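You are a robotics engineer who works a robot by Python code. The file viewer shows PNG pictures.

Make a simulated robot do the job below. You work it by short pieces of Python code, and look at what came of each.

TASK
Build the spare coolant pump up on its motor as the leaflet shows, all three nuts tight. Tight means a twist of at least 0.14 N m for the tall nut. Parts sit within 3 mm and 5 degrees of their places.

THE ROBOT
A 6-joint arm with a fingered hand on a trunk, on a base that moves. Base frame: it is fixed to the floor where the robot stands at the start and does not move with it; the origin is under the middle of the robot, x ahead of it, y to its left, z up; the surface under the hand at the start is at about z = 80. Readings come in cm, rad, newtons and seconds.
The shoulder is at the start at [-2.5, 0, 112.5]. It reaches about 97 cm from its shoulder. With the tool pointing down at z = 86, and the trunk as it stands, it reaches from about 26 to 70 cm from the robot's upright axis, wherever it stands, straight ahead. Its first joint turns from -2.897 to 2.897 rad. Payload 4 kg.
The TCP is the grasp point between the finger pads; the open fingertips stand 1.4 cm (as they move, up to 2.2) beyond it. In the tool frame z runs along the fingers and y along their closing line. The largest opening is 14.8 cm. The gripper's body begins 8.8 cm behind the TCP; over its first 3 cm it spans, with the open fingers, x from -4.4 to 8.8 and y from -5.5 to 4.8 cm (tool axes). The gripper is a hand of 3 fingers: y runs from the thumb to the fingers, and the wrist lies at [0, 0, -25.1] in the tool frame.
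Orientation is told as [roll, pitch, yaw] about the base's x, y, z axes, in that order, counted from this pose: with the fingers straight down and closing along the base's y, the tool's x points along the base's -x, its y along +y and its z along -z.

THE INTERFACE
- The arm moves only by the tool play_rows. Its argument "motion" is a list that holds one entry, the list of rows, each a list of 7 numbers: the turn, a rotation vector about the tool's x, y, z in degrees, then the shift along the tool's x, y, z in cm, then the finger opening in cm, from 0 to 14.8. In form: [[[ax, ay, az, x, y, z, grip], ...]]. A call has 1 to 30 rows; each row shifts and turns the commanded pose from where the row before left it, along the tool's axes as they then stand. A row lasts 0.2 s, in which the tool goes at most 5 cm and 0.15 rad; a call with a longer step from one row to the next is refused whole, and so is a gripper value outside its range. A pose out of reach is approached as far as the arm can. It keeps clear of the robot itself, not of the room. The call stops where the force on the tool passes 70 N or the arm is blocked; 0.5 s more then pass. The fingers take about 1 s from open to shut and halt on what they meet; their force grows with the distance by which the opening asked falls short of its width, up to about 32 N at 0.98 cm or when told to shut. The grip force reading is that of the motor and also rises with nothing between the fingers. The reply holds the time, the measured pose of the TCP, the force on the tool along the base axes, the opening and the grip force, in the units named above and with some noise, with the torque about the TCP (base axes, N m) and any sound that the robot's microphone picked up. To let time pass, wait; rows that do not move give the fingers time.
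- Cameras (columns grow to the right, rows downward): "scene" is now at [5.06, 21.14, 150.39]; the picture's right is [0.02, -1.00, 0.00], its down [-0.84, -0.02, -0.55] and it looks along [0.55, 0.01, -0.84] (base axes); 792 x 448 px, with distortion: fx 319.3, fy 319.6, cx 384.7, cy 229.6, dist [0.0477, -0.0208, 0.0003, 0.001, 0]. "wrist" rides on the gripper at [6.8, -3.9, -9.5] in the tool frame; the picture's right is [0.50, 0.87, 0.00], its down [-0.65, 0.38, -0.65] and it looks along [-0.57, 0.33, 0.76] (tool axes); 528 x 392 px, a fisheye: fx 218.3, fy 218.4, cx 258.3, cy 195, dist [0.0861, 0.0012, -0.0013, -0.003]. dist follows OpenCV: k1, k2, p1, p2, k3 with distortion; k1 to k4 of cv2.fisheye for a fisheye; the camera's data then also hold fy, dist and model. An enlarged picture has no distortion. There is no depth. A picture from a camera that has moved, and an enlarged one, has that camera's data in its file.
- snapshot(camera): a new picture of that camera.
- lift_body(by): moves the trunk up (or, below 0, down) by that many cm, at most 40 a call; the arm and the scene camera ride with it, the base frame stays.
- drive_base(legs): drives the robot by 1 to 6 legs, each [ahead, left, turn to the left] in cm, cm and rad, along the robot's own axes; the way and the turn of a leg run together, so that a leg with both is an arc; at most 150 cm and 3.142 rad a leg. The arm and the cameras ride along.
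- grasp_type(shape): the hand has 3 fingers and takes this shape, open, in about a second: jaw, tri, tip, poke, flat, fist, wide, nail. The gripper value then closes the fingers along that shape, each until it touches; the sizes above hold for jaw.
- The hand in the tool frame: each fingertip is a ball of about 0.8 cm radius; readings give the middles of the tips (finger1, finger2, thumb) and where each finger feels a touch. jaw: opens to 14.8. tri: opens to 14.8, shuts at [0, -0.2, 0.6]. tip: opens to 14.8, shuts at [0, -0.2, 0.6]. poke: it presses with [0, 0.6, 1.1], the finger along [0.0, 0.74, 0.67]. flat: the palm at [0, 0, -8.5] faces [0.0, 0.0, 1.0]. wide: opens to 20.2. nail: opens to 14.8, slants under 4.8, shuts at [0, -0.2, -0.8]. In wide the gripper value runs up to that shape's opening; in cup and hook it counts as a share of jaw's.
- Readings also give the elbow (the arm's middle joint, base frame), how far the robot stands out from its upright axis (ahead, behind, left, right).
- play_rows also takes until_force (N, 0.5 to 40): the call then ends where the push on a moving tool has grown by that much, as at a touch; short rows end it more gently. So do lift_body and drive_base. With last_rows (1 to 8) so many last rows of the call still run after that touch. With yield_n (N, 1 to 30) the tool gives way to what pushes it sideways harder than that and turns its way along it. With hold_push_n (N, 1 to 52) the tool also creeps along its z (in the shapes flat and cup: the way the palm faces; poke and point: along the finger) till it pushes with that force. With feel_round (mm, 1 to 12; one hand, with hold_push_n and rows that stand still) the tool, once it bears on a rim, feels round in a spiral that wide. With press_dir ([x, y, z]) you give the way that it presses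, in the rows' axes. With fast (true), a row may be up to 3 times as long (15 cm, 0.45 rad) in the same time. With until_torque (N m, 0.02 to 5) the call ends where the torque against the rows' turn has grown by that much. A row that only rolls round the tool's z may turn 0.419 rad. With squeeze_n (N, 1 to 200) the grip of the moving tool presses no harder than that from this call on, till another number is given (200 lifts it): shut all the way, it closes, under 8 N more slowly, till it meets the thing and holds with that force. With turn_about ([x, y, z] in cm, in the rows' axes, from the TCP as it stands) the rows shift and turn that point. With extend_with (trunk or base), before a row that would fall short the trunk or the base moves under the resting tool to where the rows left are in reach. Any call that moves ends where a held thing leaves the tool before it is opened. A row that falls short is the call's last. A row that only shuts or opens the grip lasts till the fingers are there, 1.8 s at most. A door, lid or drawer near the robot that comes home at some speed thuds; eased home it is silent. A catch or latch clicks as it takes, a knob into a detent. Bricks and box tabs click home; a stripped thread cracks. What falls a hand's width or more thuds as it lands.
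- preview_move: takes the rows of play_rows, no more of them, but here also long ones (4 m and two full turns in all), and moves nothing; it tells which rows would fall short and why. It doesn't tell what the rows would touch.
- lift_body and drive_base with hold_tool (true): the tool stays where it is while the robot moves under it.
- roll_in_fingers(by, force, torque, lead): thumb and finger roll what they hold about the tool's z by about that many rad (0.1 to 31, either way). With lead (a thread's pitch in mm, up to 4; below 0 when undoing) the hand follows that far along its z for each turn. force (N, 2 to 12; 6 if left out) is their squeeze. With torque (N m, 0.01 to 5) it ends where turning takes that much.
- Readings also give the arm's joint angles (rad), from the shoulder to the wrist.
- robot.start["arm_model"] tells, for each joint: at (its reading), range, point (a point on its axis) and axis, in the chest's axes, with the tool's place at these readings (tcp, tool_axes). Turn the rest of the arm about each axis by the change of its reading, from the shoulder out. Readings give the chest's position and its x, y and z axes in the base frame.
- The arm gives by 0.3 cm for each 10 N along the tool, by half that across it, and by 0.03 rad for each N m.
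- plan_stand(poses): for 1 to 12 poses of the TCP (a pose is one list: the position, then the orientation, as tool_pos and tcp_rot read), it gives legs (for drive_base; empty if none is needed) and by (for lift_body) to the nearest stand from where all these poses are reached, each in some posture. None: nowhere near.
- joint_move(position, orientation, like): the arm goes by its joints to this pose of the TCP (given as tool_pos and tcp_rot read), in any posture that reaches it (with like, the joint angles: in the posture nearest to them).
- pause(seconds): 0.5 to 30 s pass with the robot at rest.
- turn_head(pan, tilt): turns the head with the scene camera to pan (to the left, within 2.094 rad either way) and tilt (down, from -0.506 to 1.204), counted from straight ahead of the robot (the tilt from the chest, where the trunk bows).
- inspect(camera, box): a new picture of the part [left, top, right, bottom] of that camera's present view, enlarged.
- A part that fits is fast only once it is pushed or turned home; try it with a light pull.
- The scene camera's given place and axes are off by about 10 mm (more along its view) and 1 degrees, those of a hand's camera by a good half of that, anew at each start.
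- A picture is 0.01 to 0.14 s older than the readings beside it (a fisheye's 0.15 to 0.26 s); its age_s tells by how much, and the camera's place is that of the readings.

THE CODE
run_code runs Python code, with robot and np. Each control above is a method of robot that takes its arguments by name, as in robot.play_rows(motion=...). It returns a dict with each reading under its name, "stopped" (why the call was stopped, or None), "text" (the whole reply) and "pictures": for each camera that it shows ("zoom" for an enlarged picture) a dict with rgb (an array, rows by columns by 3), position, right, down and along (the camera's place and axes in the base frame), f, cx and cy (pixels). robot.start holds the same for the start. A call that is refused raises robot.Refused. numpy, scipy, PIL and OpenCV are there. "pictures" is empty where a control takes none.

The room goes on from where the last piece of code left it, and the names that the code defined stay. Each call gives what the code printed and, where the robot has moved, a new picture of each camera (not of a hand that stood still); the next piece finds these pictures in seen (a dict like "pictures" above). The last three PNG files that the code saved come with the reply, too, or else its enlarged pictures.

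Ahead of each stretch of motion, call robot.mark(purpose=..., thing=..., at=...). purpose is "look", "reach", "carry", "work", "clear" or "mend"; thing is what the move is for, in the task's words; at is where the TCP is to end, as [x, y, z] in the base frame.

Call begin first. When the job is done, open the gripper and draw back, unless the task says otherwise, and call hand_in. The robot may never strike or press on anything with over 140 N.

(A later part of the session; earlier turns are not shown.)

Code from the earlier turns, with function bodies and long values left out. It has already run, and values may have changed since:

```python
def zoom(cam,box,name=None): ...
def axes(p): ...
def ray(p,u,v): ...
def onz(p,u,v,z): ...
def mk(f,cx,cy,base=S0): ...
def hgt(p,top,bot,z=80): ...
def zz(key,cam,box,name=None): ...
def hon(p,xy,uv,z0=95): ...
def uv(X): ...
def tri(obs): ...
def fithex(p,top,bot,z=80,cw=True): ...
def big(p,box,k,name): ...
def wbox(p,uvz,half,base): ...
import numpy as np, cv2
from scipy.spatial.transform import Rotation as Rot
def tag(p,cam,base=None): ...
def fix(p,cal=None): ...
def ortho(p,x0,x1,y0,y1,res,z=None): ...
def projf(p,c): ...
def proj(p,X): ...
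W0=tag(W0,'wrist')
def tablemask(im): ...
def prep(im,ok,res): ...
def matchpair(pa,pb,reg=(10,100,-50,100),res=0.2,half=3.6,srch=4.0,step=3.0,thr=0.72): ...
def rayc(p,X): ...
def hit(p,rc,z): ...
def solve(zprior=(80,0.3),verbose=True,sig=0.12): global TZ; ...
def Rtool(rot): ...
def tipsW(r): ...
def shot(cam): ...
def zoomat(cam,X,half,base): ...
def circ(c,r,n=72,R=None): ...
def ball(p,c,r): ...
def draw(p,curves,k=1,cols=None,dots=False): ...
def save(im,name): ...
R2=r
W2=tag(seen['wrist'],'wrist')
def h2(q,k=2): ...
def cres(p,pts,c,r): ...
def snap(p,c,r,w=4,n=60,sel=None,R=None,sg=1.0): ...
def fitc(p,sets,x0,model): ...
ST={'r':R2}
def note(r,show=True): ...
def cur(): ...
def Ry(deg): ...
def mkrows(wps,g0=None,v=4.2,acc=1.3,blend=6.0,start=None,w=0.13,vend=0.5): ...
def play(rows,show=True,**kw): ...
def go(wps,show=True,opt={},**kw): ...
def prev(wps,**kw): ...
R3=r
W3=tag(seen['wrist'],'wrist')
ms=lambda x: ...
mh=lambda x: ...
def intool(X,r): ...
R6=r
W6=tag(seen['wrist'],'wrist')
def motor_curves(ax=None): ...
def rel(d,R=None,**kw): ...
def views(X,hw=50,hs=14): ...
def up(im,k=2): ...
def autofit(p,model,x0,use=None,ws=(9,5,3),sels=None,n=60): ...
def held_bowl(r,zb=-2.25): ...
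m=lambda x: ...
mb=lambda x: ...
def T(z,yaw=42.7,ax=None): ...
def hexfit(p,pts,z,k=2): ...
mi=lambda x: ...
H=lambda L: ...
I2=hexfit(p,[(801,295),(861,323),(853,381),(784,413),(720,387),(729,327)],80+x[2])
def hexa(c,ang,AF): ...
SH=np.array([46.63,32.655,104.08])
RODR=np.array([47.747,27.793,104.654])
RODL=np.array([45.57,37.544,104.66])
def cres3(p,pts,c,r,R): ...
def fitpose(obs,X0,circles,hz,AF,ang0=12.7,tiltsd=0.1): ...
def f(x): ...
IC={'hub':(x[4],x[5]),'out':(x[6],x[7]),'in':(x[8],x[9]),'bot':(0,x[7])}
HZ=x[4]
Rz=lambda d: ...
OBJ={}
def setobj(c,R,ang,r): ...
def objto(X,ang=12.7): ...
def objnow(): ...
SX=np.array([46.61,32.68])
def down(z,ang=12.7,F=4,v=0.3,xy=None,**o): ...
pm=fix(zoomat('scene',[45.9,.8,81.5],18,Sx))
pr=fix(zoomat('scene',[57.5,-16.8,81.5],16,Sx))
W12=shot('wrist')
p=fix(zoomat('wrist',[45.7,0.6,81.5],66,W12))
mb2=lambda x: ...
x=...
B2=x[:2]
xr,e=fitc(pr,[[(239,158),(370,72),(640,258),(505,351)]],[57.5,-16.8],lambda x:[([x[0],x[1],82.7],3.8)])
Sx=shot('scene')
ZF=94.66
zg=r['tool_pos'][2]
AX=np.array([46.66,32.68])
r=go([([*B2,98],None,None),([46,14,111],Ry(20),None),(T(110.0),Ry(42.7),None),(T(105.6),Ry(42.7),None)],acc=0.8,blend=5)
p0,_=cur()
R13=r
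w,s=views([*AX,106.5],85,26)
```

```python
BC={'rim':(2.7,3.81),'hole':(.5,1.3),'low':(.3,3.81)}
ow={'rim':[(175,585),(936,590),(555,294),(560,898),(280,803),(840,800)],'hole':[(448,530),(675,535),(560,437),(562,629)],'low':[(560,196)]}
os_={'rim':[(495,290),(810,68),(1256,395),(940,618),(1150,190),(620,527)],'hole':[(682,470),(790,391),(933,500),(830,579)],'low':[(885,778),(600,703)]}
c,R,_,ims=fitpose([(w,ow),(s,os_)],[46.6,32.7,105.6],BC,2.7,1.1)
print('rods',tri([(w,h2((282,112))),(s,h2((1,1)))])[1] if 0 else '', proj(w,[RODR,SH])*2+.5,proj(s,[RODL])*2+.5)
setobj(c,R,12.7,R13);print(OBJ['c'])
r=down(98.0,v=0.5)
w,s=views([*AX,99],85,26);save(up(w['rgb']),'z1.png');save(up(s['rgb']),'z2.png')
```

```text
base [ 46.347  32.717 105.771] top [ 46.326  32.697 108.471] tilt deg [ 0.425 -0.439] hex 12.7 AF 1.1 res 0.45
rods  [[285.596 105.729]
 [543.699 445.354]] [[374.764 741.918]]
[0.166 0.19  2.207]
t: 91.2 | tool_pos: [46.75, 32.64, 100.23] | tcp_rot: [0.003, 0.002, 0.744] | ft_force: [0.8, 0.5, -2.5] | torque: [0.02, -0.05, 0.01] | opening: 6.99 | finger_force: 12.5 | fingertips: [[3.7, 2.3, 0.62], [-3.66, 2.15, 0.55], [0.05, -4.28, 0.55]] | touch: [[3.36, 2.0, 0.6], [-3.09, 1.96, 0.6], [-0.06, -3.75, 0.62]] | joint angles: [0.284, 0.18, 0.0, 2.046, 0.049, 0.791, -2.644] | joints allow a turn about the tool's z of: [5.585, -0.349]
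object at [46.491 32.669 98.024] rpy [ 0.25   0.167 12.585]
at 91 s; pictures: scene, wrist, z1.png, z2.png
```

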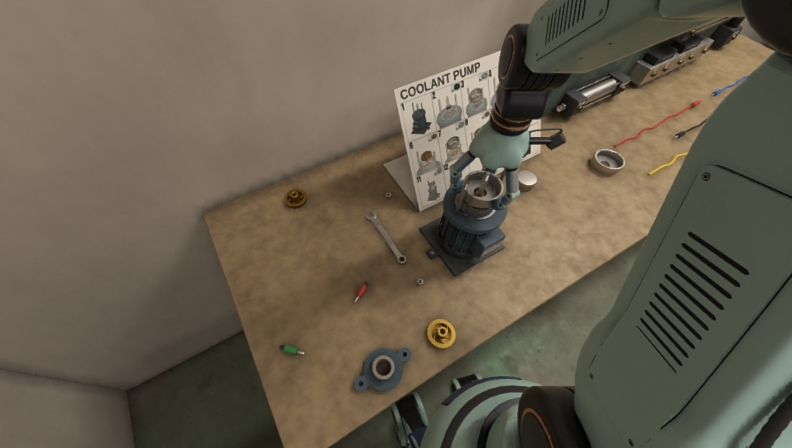

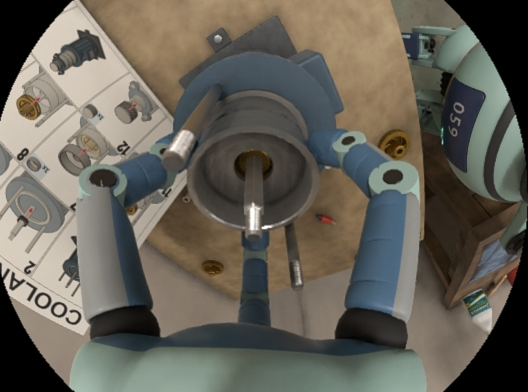

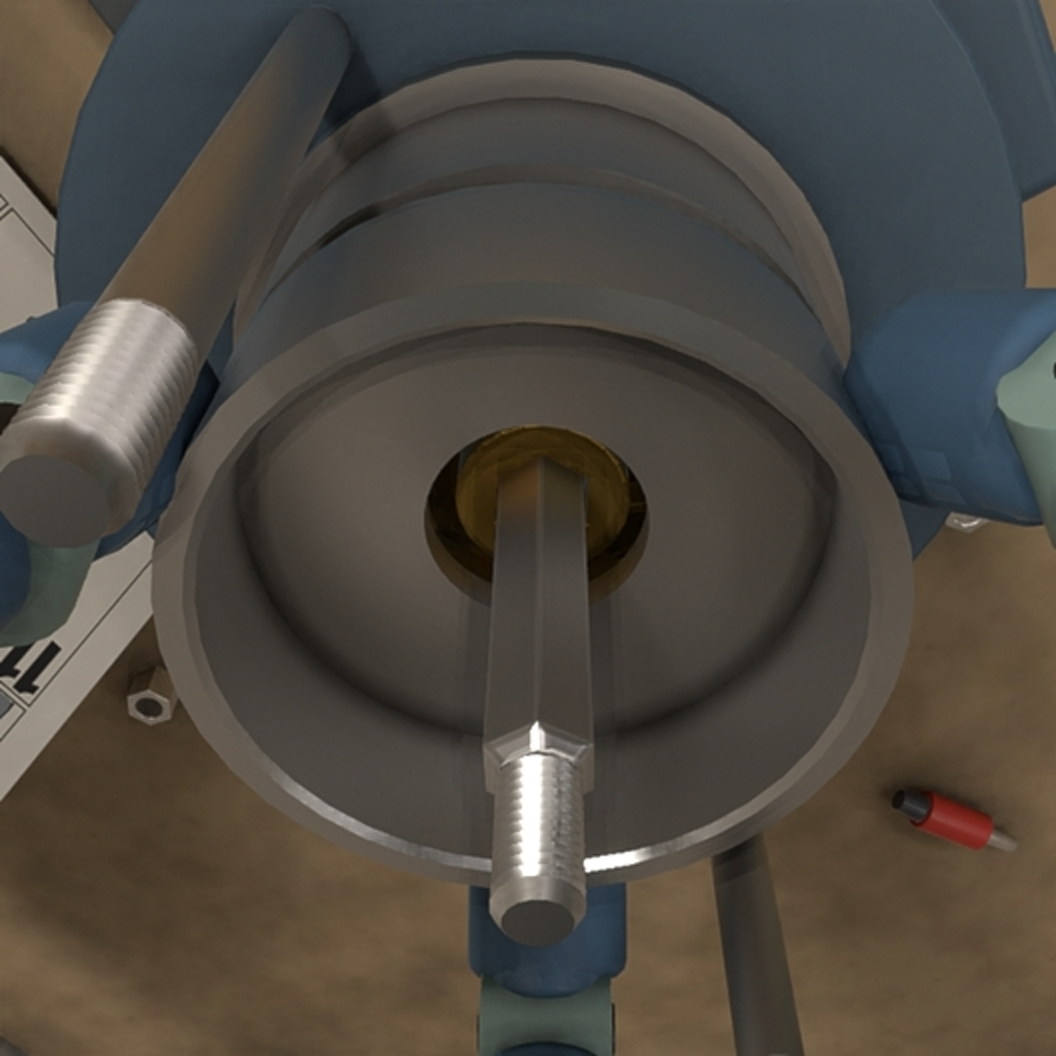

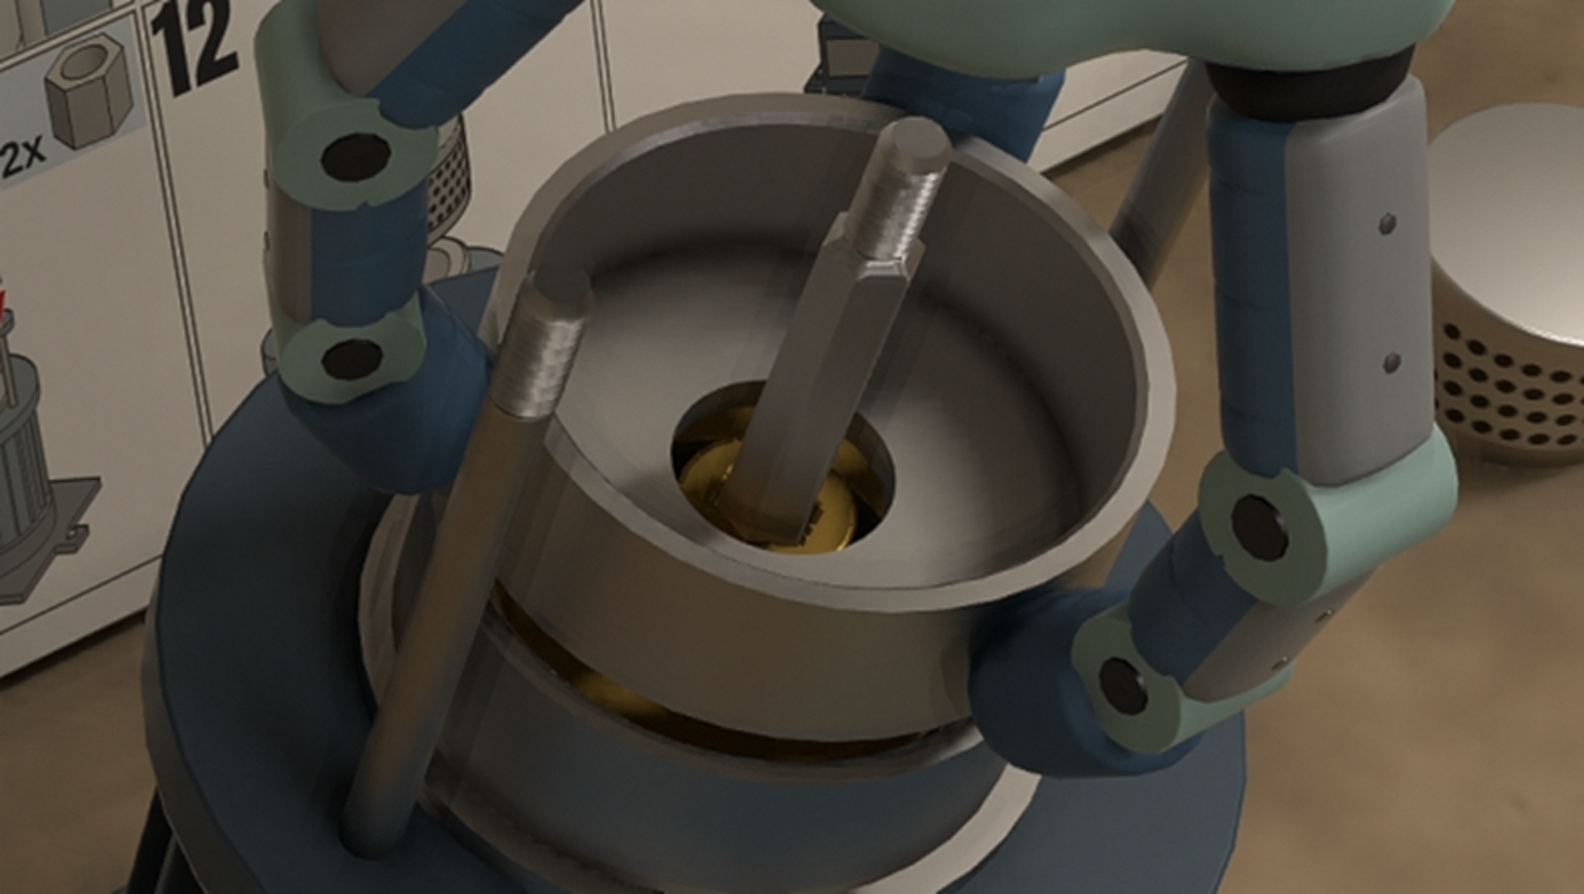

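```python
a=tri([(w,h2((537,523))),(s,h2((783,468)))]);b=tri([(w,h2((542,498))),(s,h2((767,497)))]);print(a,b)
d=b[0][:2]-a[0][:2];print(d);d=np.clip(d,-.12,.12)
p0,_=cur()
r=go([(p0+[d[0],d[1],-0.2],None,None),(p0+[d[0],d[1],-1.5],None,None)],v=0.15,acc=0.15,blend=.1,opt=dict(until_force=7));objnow()
w,s=views([*AX,98.5],85,26);save(up(w['rgb']),'z1.png');save(up(s['rgb']),'z2.png')
```

```text
(array([46.625, 32.656, 98.482]), [0.03, 0.03]) (array([46.604, 32.693, 97.938]), [0.06, 0.06])
[-0.021  0.037]
t: 93.6 | tool_pos: [46.63, 32.71, 99.35] | tcp_rot: [0.003, 0.0, 0.744] | ft_force: [0.6, -0.6, -1.3] | torque: [0.02, -0.05, 0.01] | opening: 7.03 | finger_force: 11.6 | fingertips: [[3.67, 2.26, 0.49], [-3.56, 2.26, 0.7], [0.02, -4.11, 0.47]] | touch: [[3.24, 2.09, 0.49], [-3.13, 2.16, 0.51], [-0.08, -3.76, 0.48]] | joint angles: [0.286, 0.194, 0.0, 2.058, 0.052, 0.764, -2.648] | joints allow a turn about the tool's z of: [5.585, -0.349] | stopped in row 10: the force on the tool changed by as much as was asked; the commanded pose now lies on the row's line, as far along as the tool got
object at [46.375 32.742 97.144] rpy [ 0.308  0.068 12.585]
at 94 s; pictures: scene, wrist, z1.png, z2.png
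```

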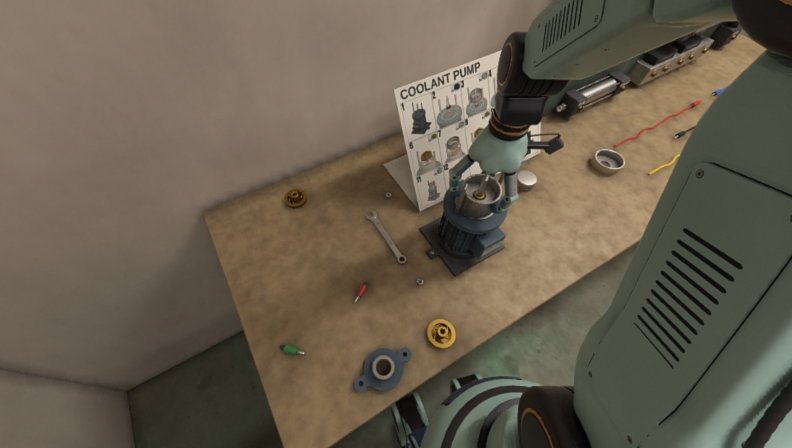

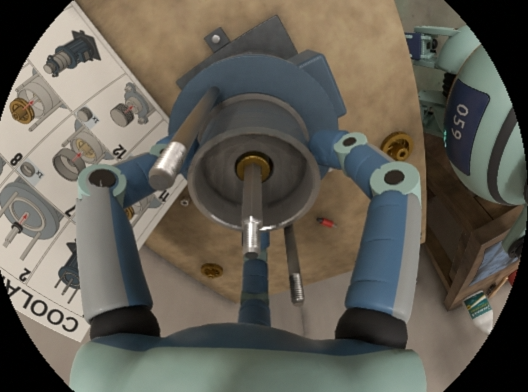

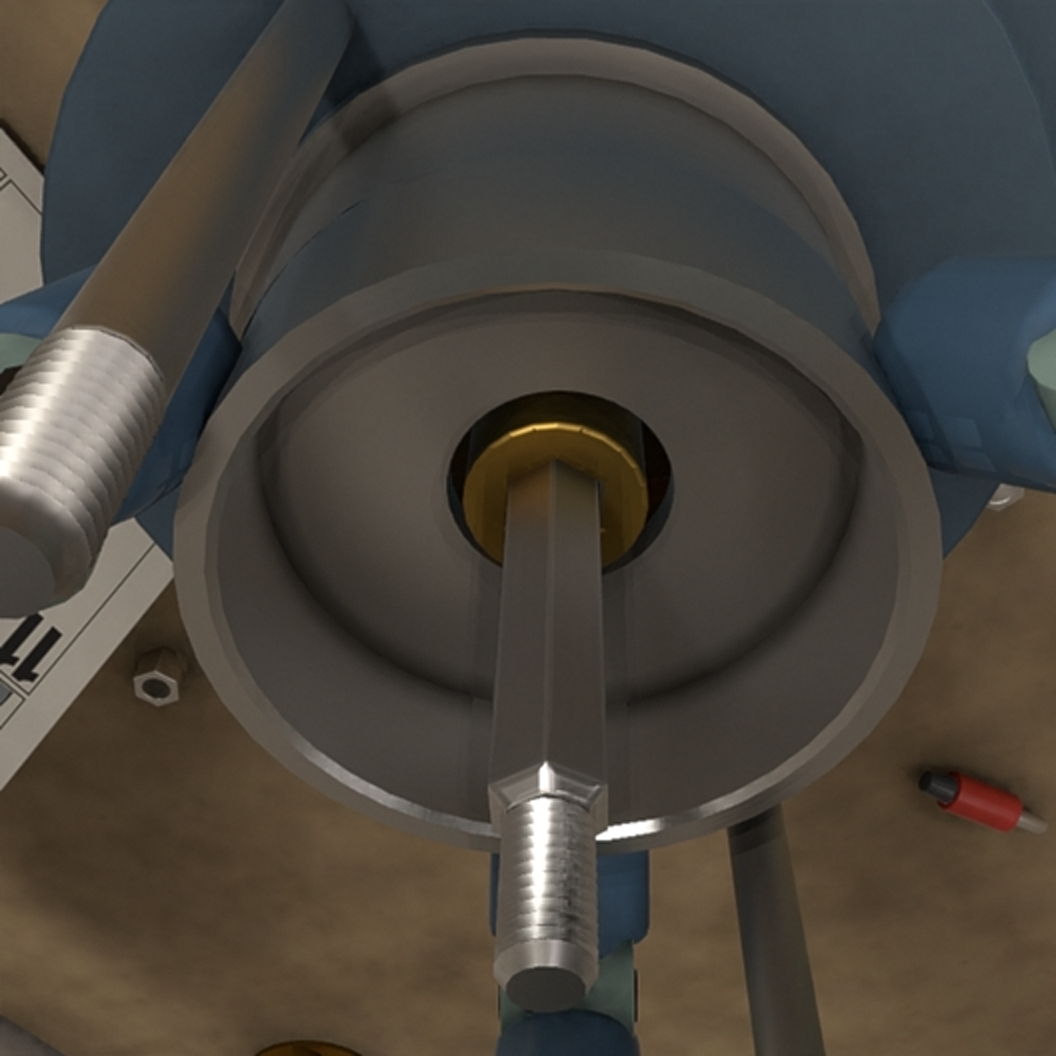

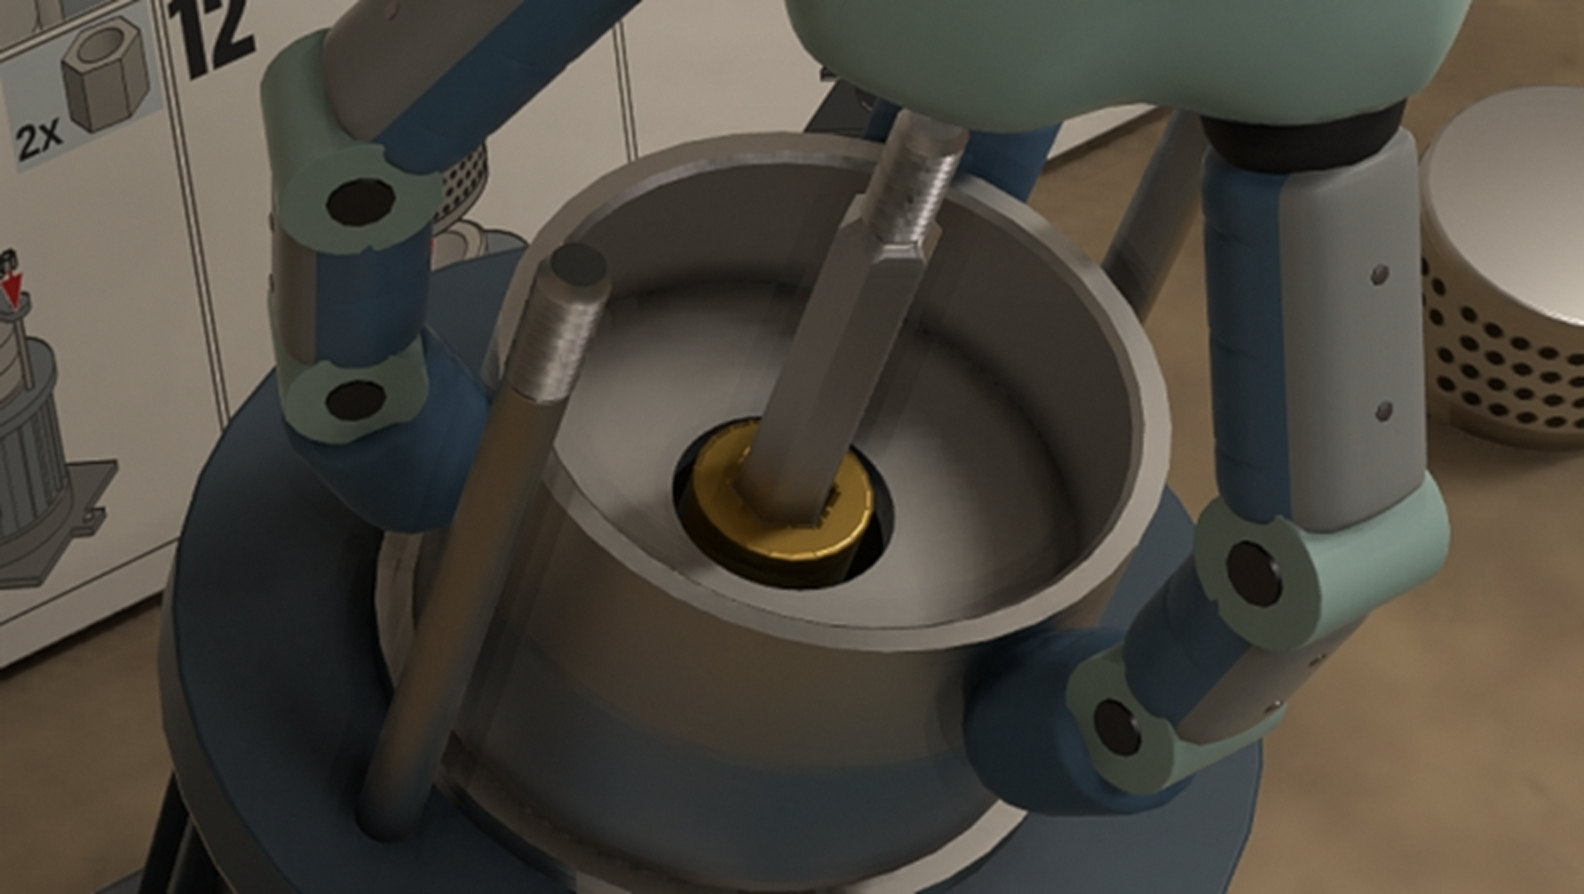

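```python
robot.mark(purpose="clear",thing="bowl 2",at=[46.7,32.7,111])
r=play([[0,0,0,0,0,0,8.8]],show=False)
robot.mark(purpose="reach",thing="impeller 2",at=[*I2[0],82.65])
p0,_=cur();c2=I2[0]+[-0.08,0.06]
r=go([([p0[0],p0[1],112],None,8.8),([53,56,109],None,6),([*c2,92],Ry(15.2),3.4),([*c2,84.6],Ry(15.2),3.4)],blend=4,acc=0.9)
W9=shot('wrist');p=fix(zoomat('wrist',[*c2,81.5],55,W9))
save(draw(p,[circ([*c2,80+h_],r_) for h_,r_ in IC.values()][:3]+[hexa([*c2,80+HZ],I2[1],1.1)],k=2),'z1.png')
```

```text
t: 99.5 | tool_pos: [70.87, 69.61, 84.28] | tcp_rot: [-0.006, 0.001, 0.273] | ft_force: [0.0, 0.1, -0.4] | torque: [0.02, -0.03, -0.01] | opening: 3.26 | finger_force: 0.1 | fingertips: [[2.13, 1.24, 0.64], [-2.11, 1.24, 0.53], [0.08, -2.43, 0.63]] | joint angles: [-0.386, 1.114, 0.0, 0.787, -0.061, 1.121, -1.443] | joints allow a turn about the tool's z of: [4.363, -1.571]
at 99 s; pictures: scene, wrist, z1.png
```

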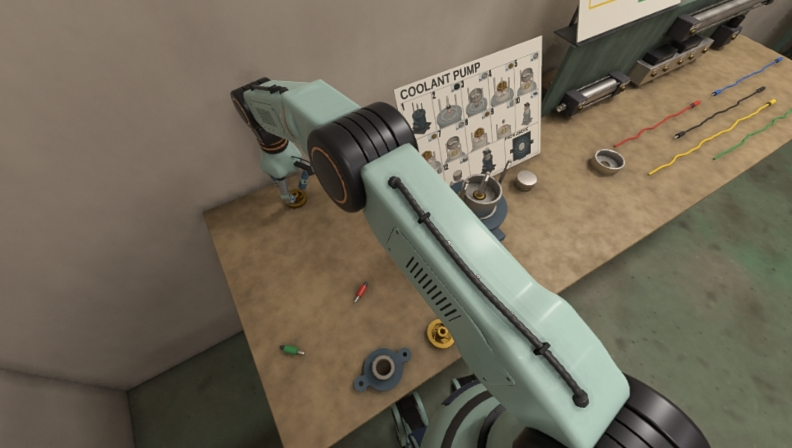

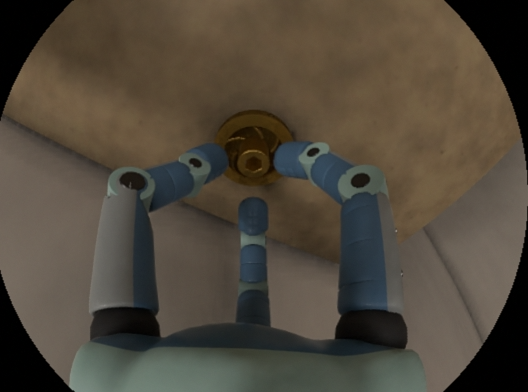

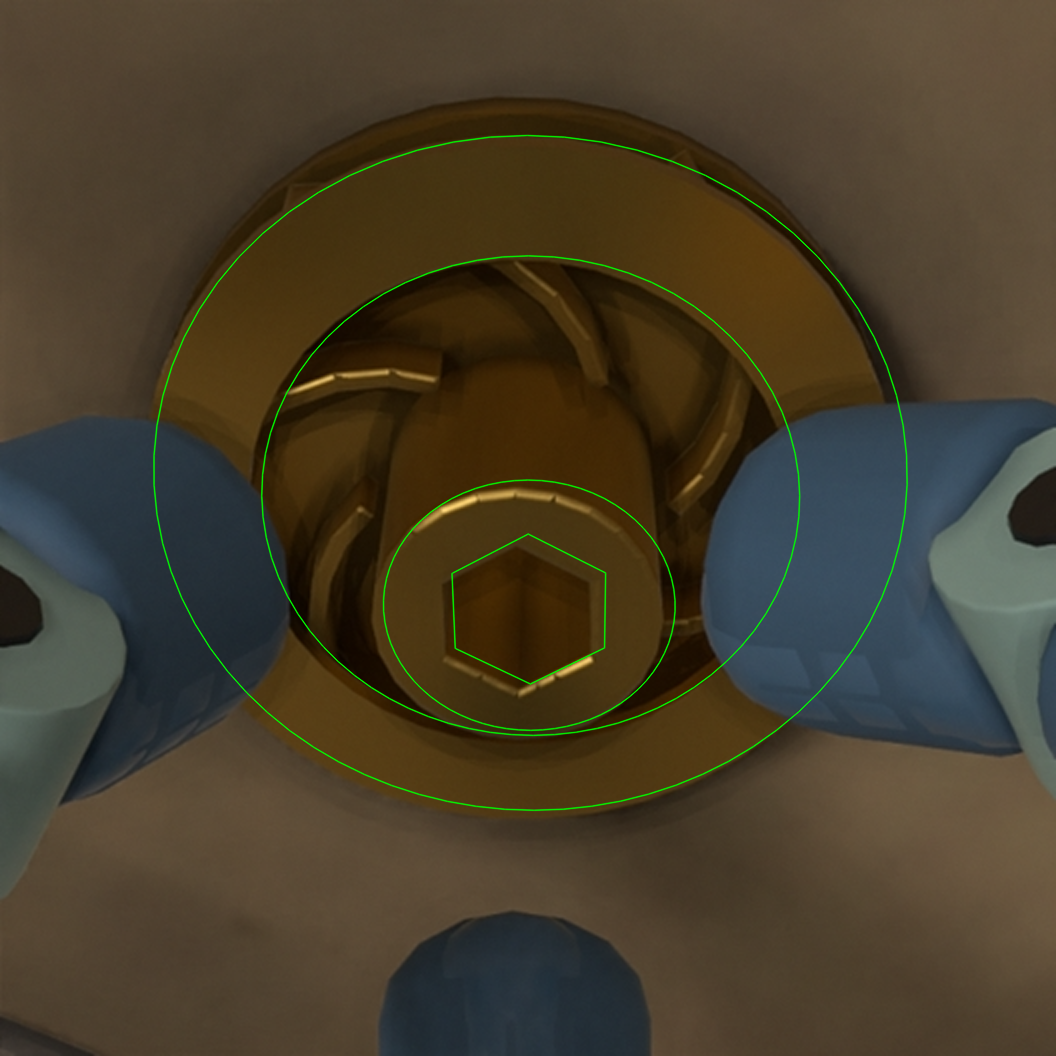

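```python
c,ang,af=hexfit(p,[(518,544),(593,583),(593,661),(519,697),(443,660),(441,583)],82.33);print(c,ang,af)
r=go([([*c,82.65],Ry(15.2),3.0)],v=0.5,acc=0.3,opt=dict(until_force=4))
r=play([[0,0,0,0,0,0,0]]*2,squeeze_n=12)
HELD=intool([*c,80],r);print(HELD)
robot.mark(purpose="carry",thing="impeller 2",at=[*AX,100.5])
r=rel([-0.3,0,3],v=1.2,acc=0.6)
```

```text
[70.752 69.609] 44.67852744911344 1.1145182882785896
t: 100.9 | tool_pos: [70.65, 69.62, 82.68] | tcp_rot: [0.003, -0.002, 0.264] | ft_force: [0.2, -0.9, -0.3] | torque: [0.02, 0.07, -0.04] | opening: 3.0 | finger_force: 0.1 | fingertips: [[2.06, 1.21, 0.58], [-1.94, 1.09, 0.54], [0.09, -2.4, 0.67]] | joint angles: [-0.382, 1.121, 0.0, 0.824, -0.054, 1.072, -1.44] | joints allow a turn about the tool's z of: [4.363, -1.571]
t: 102.1 | tool_pos: [70.64, 69.6, 82.63] | tcp_rot: [0.003, 0.0, 0.264] | ft_force: [0.0, -1.0, -0.3] | mean force: [0.02, 0.07, 0.41] | torque: [-0.04, 0.02, 0.02] | opening: 1.76 | finger_force: 8.2 | fingertips: [[1.31, 0.69, 0.63], [-1.48, 0.89, 0.61], [0.06, -1.65, 0.54]] | touch: [[0.83, 0.48, 0.56], [-1.11, 0.56, 0.58], [-0.17, -1.16, 0.52]] | joint angles: [-0.382, 1.121, 0.0, 0.824, -0.054, 1.072, -1.44] | joints allow a turn about the tool's z of: [4.363, -1.571]
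[-0.111 -0.029  2.63 ]
t: 103.4 | tool_pos: [70.22, 69.53, 85.59] | tcp_rot: [0.003, -0.002, 0.264] | ft_force: [-0.4, -0.5, -1.2] | torque: [-0.03, -0.04, 0.04] | opening: 1.71 | finger_force: 11.4 | fingertips: [[1.22, 0.7, 0.47], [-1.59, 0.87, 0.6], [0.04, -1.55, 0.56]] | touch: [[0.73, 0.41, 0.47], [-1.21, 0.63, 0.56], [-0.16, -1.16, 0.52]] | joint angles: [-0.386, 1.058, 0.0, 0.867, -0.054, 1.091, -1.436] | joints allow a turn about the tool's z of: [4.363, -1.571]
at 103 s; pictures: scene, wrist
```

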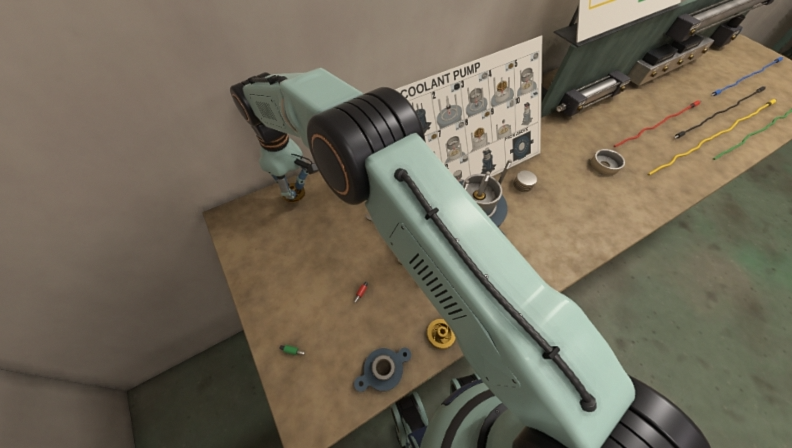

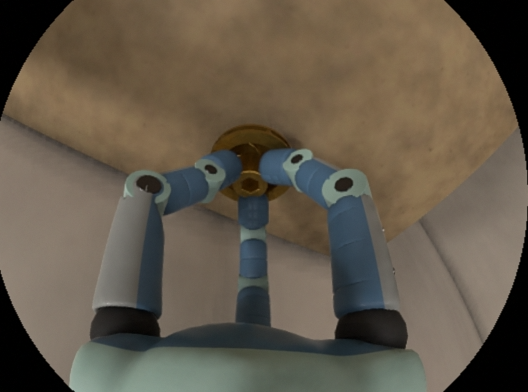

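```python
HELD=np.array([-0.18,-0.03,2.63])
r=go([([66,68,99],None,None),([52,51,113],None,None),(T(109.5),Ry(42.7),None),(T(105.2),Ry(42.7),None)],acc=0.8,blend=5)
R11=r;w,s=views([*AX,106],75,22);save(up(w['rgb']),'z1.png');save(up(s['rgb']),'z2.png')
```

```text
t: 107.9 | tool_pos: [46.16, 32.74, 108.03] | tcp_rot: [0.0, 0.002, 0.738] | ft_force: [-0.3, 0.1, -1.1] | torque: [0.0, -0.03, -0.01] | opening: 1.71 | finger_force: 11.7 | fingertips: [[1.03, 0.74, 0.59], [-1.59, 0.87, 0.6], [-0.1, -1.59, 0.47]] | touch: [[0.57, 0.4, 0.51], [-1.32, 0.41, 0.6], [-0.28, -1.1, 0.43]] | joint angles: [0.293, 0.052, 0.0, 1.962, 0.042, 1.002, -2.634] | joints allow a turn about the tool's z of: [5.585, -0.349]
at 108 s; pictures: scene, wrist, z1.png, z2.png
```

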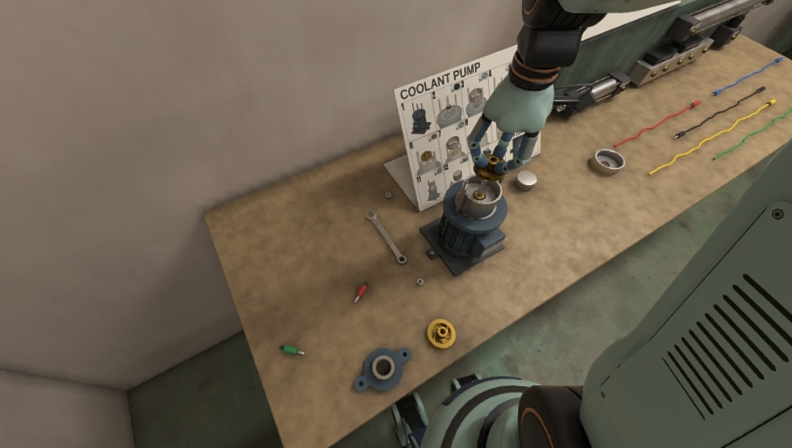

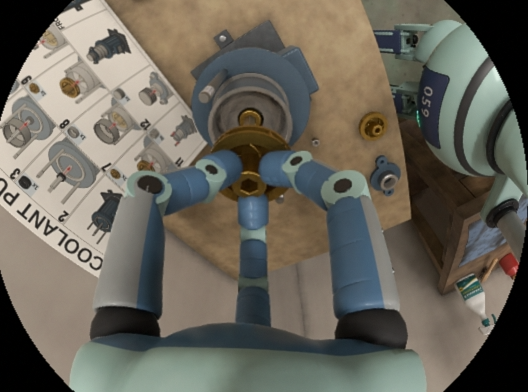

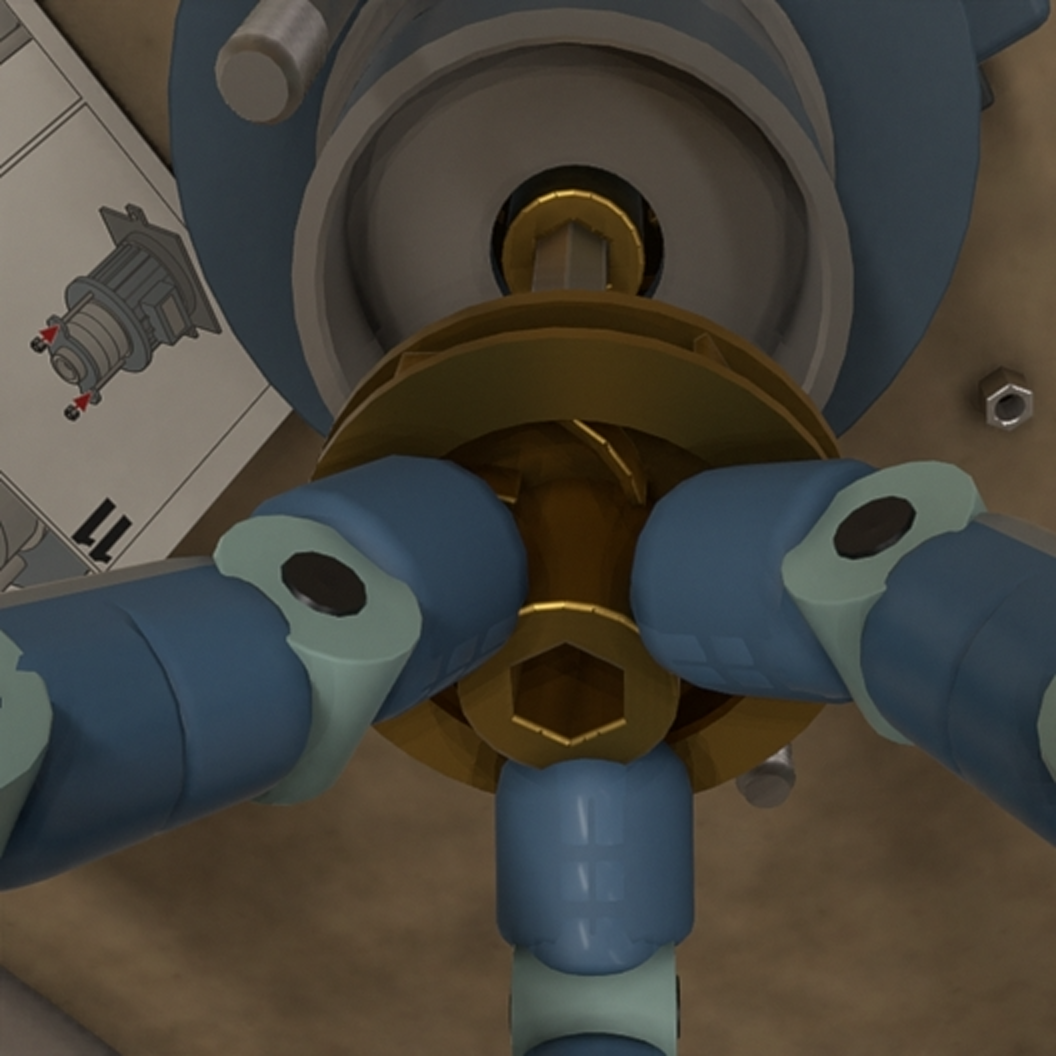

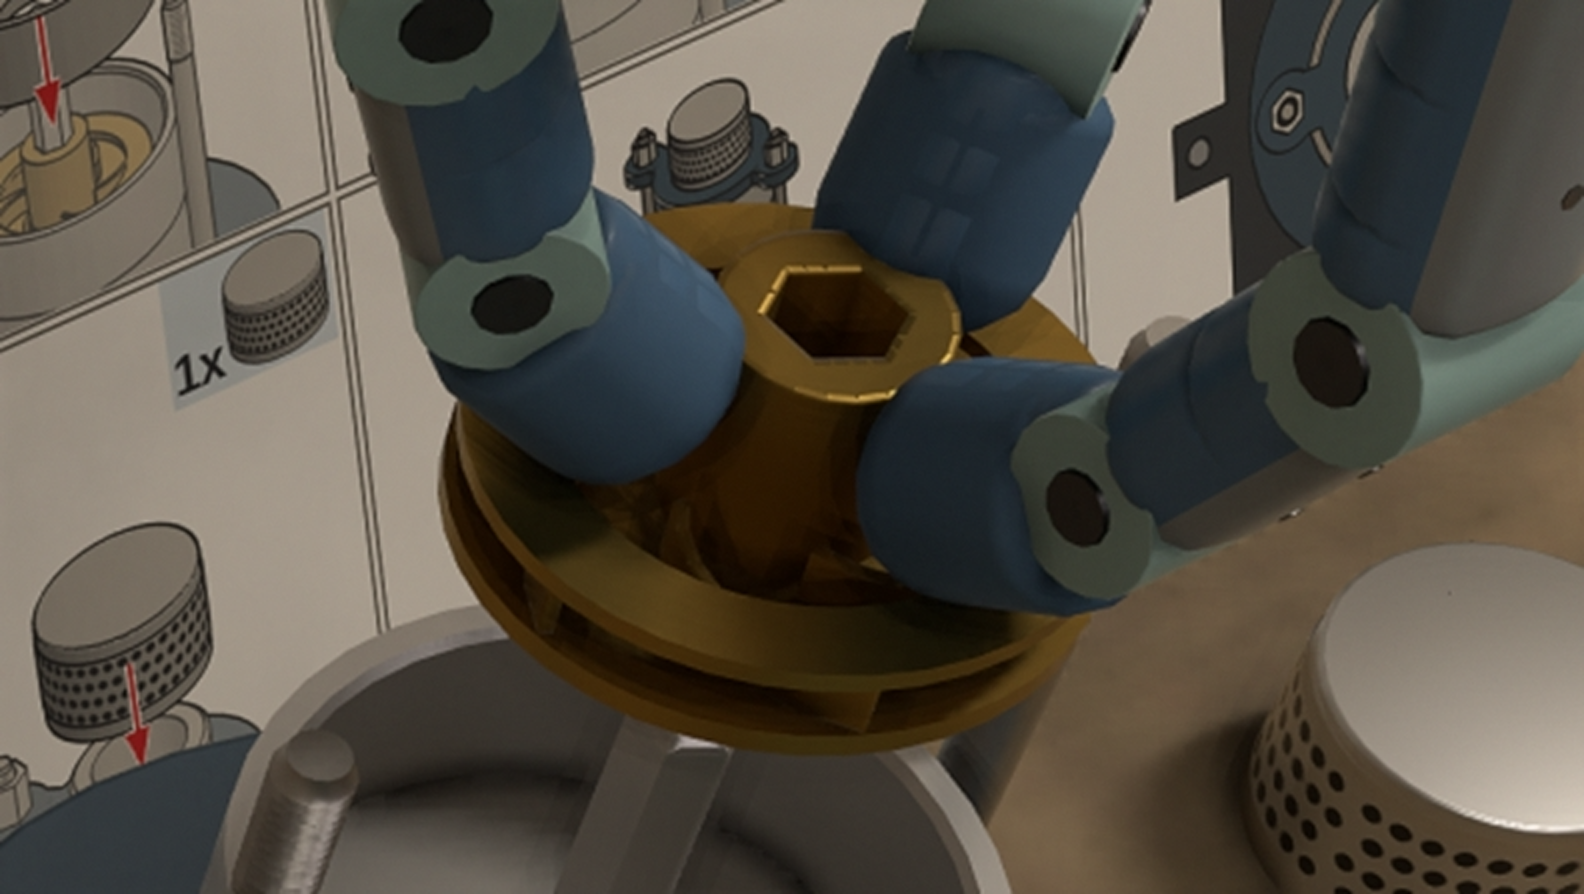

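```python
ow={'hex':[(566,641),(624,670),(626,721),(570,745),(512,719),(510,667)],'hub':[(457,685),(565,601),(680,692)],'out':[(575,329),(450,350),(700,352),(420,762),(750,768),(370,728),(820,708)],'in':[(570,420),(450,452),(700,460)],'bot':[(575,291)]}
os_={'hex':[(787,266),(862,266),(910,314),(890,361),(812,360),(760,311)],'out':[(720,203),(1075,338),(640,618),(740,663),(850,678)],'bot':[(438,480),(700,732),(840,756),(1000,713)]}
c,R,ang,ims=fitpose([(w,ow),(s,os_)],[46.6,32.7,105.3],IC,HZ,1.1)
_=fitpose([(w,ow)],[46.6,32.7,105.3],IC,HZ,1.1);_=fitpose([(s,os_)],[46.6,32.7,105.3],IC,HZ,1.1)
print(proj(w,[RODR,RODL])*2+.5,proj(s,[RODL])*2+.5)
setobj(c,R,ang,R11);print(OBJ['c'])
SX=np.array([46.60,32.68])
r=go([(*objto([*SX,104.55]),None)],v=0.5,acc=0.22,opt=dict(until_force=3));X,e=objnow()
w2,s2=views([*AX,106],75,22)
Xo=X;Ro=cur()[1]@OBJ['R']
for p_,nm in ((w2,'z1.png'),(s2,'z2.png')):
    save(draw(p_,[circ(Xo+Ro[:,2]*h_,r_,R=Ro) for h_,r_ in IC.values()]+[Xo+hexa([0,0,HZ],0,1.1)@Ro.T],k=2),nm)
```

```text
base [ 46.332  33.012 105.616] top [ 46.454  33.048 107.885] tilt deg [-0.897  3.088] hex 12.3 AF 1.105 res 0.76
base [ 46.32   32.968 105.647] top [ 46.431  33.028 107.917] tilt deg [-1.505  2.804] hex 11.8 AF 1.089 res 0.57
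base [ 46.316  33.067 105.662] top [ 46.437  33.081 107.932] tilt deg [-0.345  3.052] hex 12.4 AF 1.126 res 0.66
[[243.495  73.285]
 [754.733 781.621]] [[318.212 755.514]]
[-0.315  0.086  2.413]
t: 109.4 | tool_pos: [46.55, 32.39, 107.02] | tcp_rot: [-0.028, -0.048, 0.749] | ft_force: [0.3, 0.2, -1.3] | torque: [-0.02, 0.04, 0.02] | opening: 1.71 | finger_force: 11.9 | fingertips: [[1.25, 0.67, 0.49], [-1.59, 0.87, 0.6], [-0.1, -1.59, 0.47]] | touch: [[0.68, 0.46, 0.64], [-1.29, 0.48, 0.6], [-0.3, -1.08, 0.52]] | joint angles: [0.321, 0.047, 0.0, 2.007, 0.089, 0.916, -2.698] | joints allow a turn about the tool's z of: [5.585, -0.175]
object at [ 46.853  32.696 104.623] rpy [-0.175 -0.075 12.842]
at 109 s; pictures: scene, wrist, z1.png, z2.png
```

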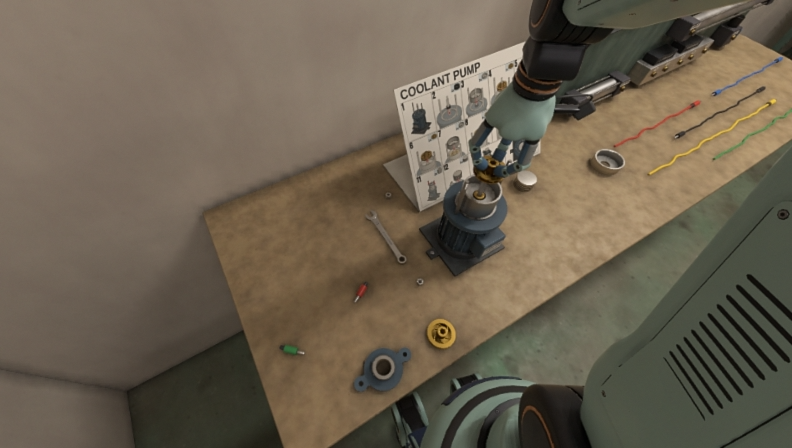

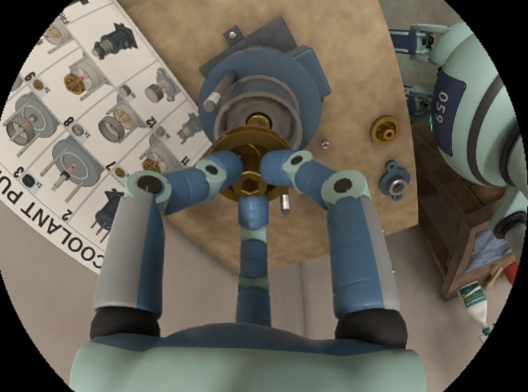

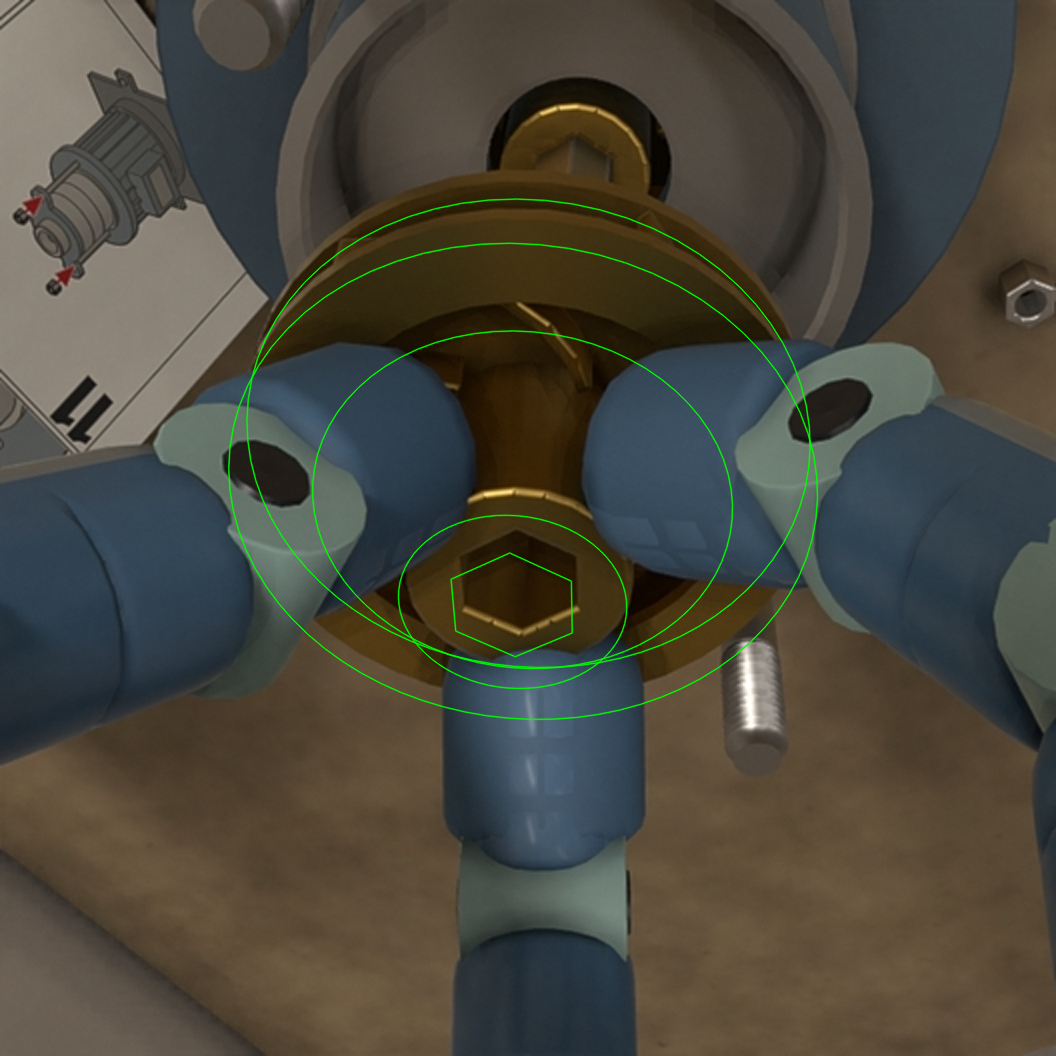

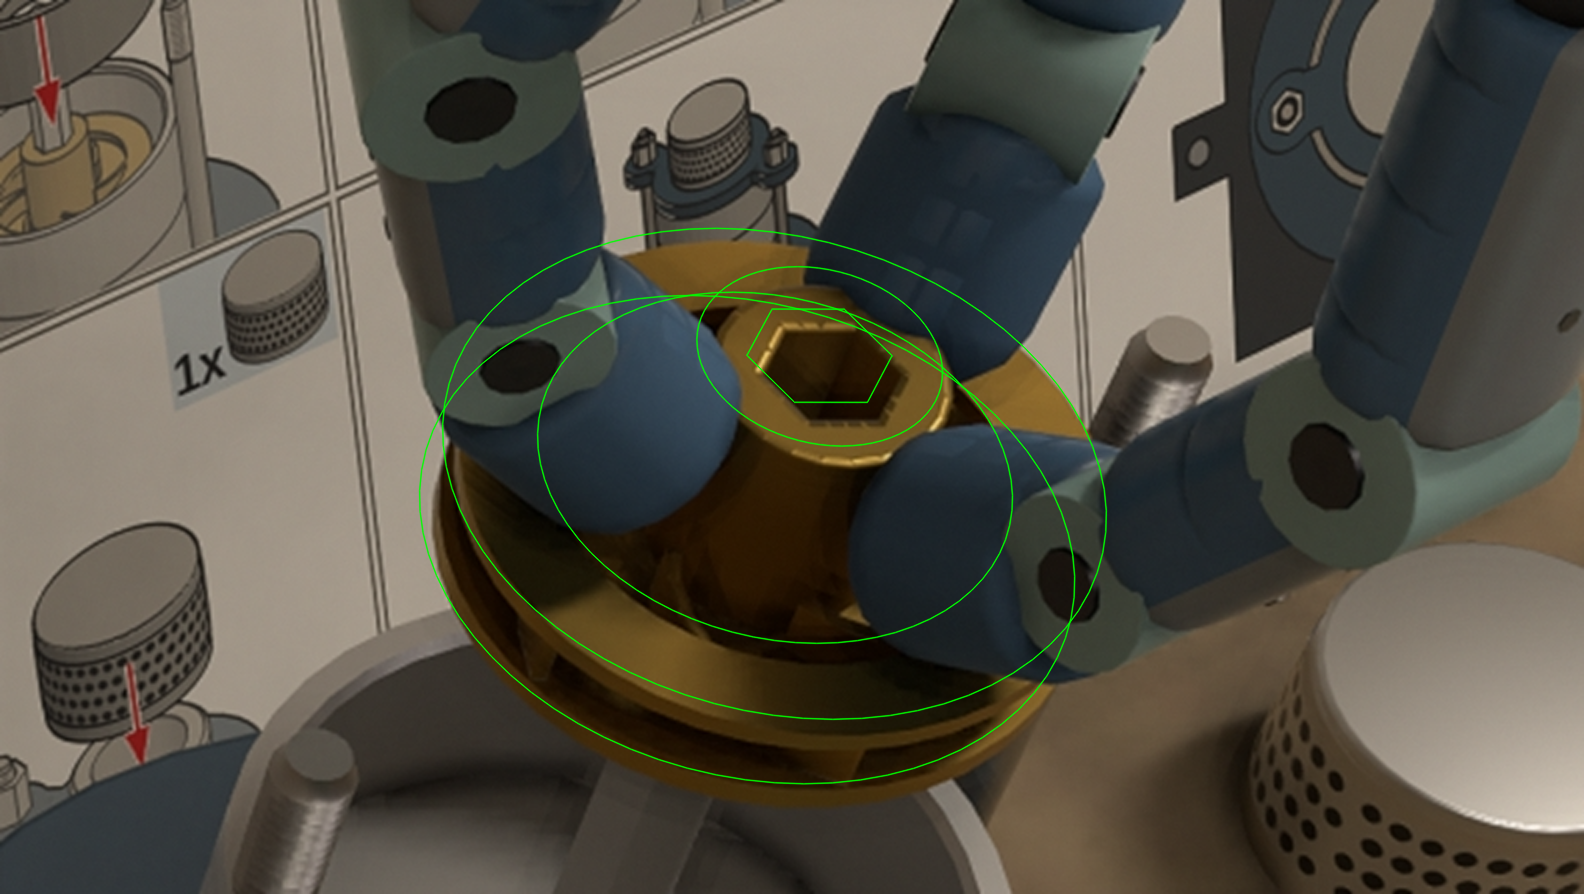

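```python
Rt0=Rtool(robot.start['tcp_rot'])
_A=[];_P=[]
for W_,r_ in ((W0,robot.start),(W2,R2),(W3,R3),(W6,R6)):
    Rt=Rtool(r_['tcp_rot']);_A.append(W_['A0']@Rt);_P.append(Rt.T@(np.array(W_['position'])-r_['tool_pos']))
print(np.array(_P));U,_,Vt=np.linalg.svd(np.mean(_A,0));CAMA=U@Vt;CAMP=np.mean(_P,0)
def posefrom(W):
    Rt=W['A0'].T@CAMA;pos=np.array(W['position'])-Rt@CAMP
    return dict(tool_pos=pos,tcp_rot=Rot.from_matrix(Rt@np.diag([-1.,1,-1])).as_euler('xyz'))
for i in range(3):
    sn=robot.snapshot(camera='wrist');W=tag(sn['pictures']['wrist'],'wrist');print(sn['text'],posefrom(W),W['age_s'])
print(ST['r']['tool_pos'],ST['r']['tcp_rot'])
def views(X,hw=50,hs=14):
    for i in range(4):
        W=shot('wrist');W_=shot('wrist')
        if np.abs(np.array(W['position'])-W_['position']).max()<0.015: break
    W=W_;S=shot('scene');w=zoomat('wrist',X,hw,W);s=zoomat('scene',X,hs,S)
    ST['r']={**ST['r'],**posefrom(W)};print('settled',ST['r']['tool_pos'],ST['r']['tcp_rot'],'zoom pose diff',np.array(w['position'])-W['position'])
    return fix(w),fix(s)
w,s=views([*AX,106],75,22)
save(draw(w,[[RODR],[RODL]],k=2),'z1.png');save(draw(s,[[RODR],[RODL]],k=2),'z2.png')
```

```text
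[[ 6.761 -3.869 -9.433]
 [ 6.809 -4.078 -9.379]
 [ 6.804 -4.07  -9.444]
 [ 6.803 -3.997 -9.463]]
taken {'tool_pos': array([ 46.537,  32.263, 106.973]), 'tcp_rot': array([-0.027, -0.045,  0.747])} 0.216
taken {'tool_pos': array([ 46.537,  32.263, 106.973]), 'tcp_rot': array([-0.027, -0.045,  0.747])} 0.216
taken {'tool_pos': array([ 46.537,  32.263, 106.973]), 'tcp_rot': array([-0.027, -0.045,  0.747])} 0.216
[46.55, 32.39, 107.02] [-0.028, -0.048, 0.749]
settled [ 46.537  32.263 106.973] [-0.027 -0.045  0.747] zoom pose diff [0. 0. 0.]
at 109 s; pictures: z1.png, z2.png
```

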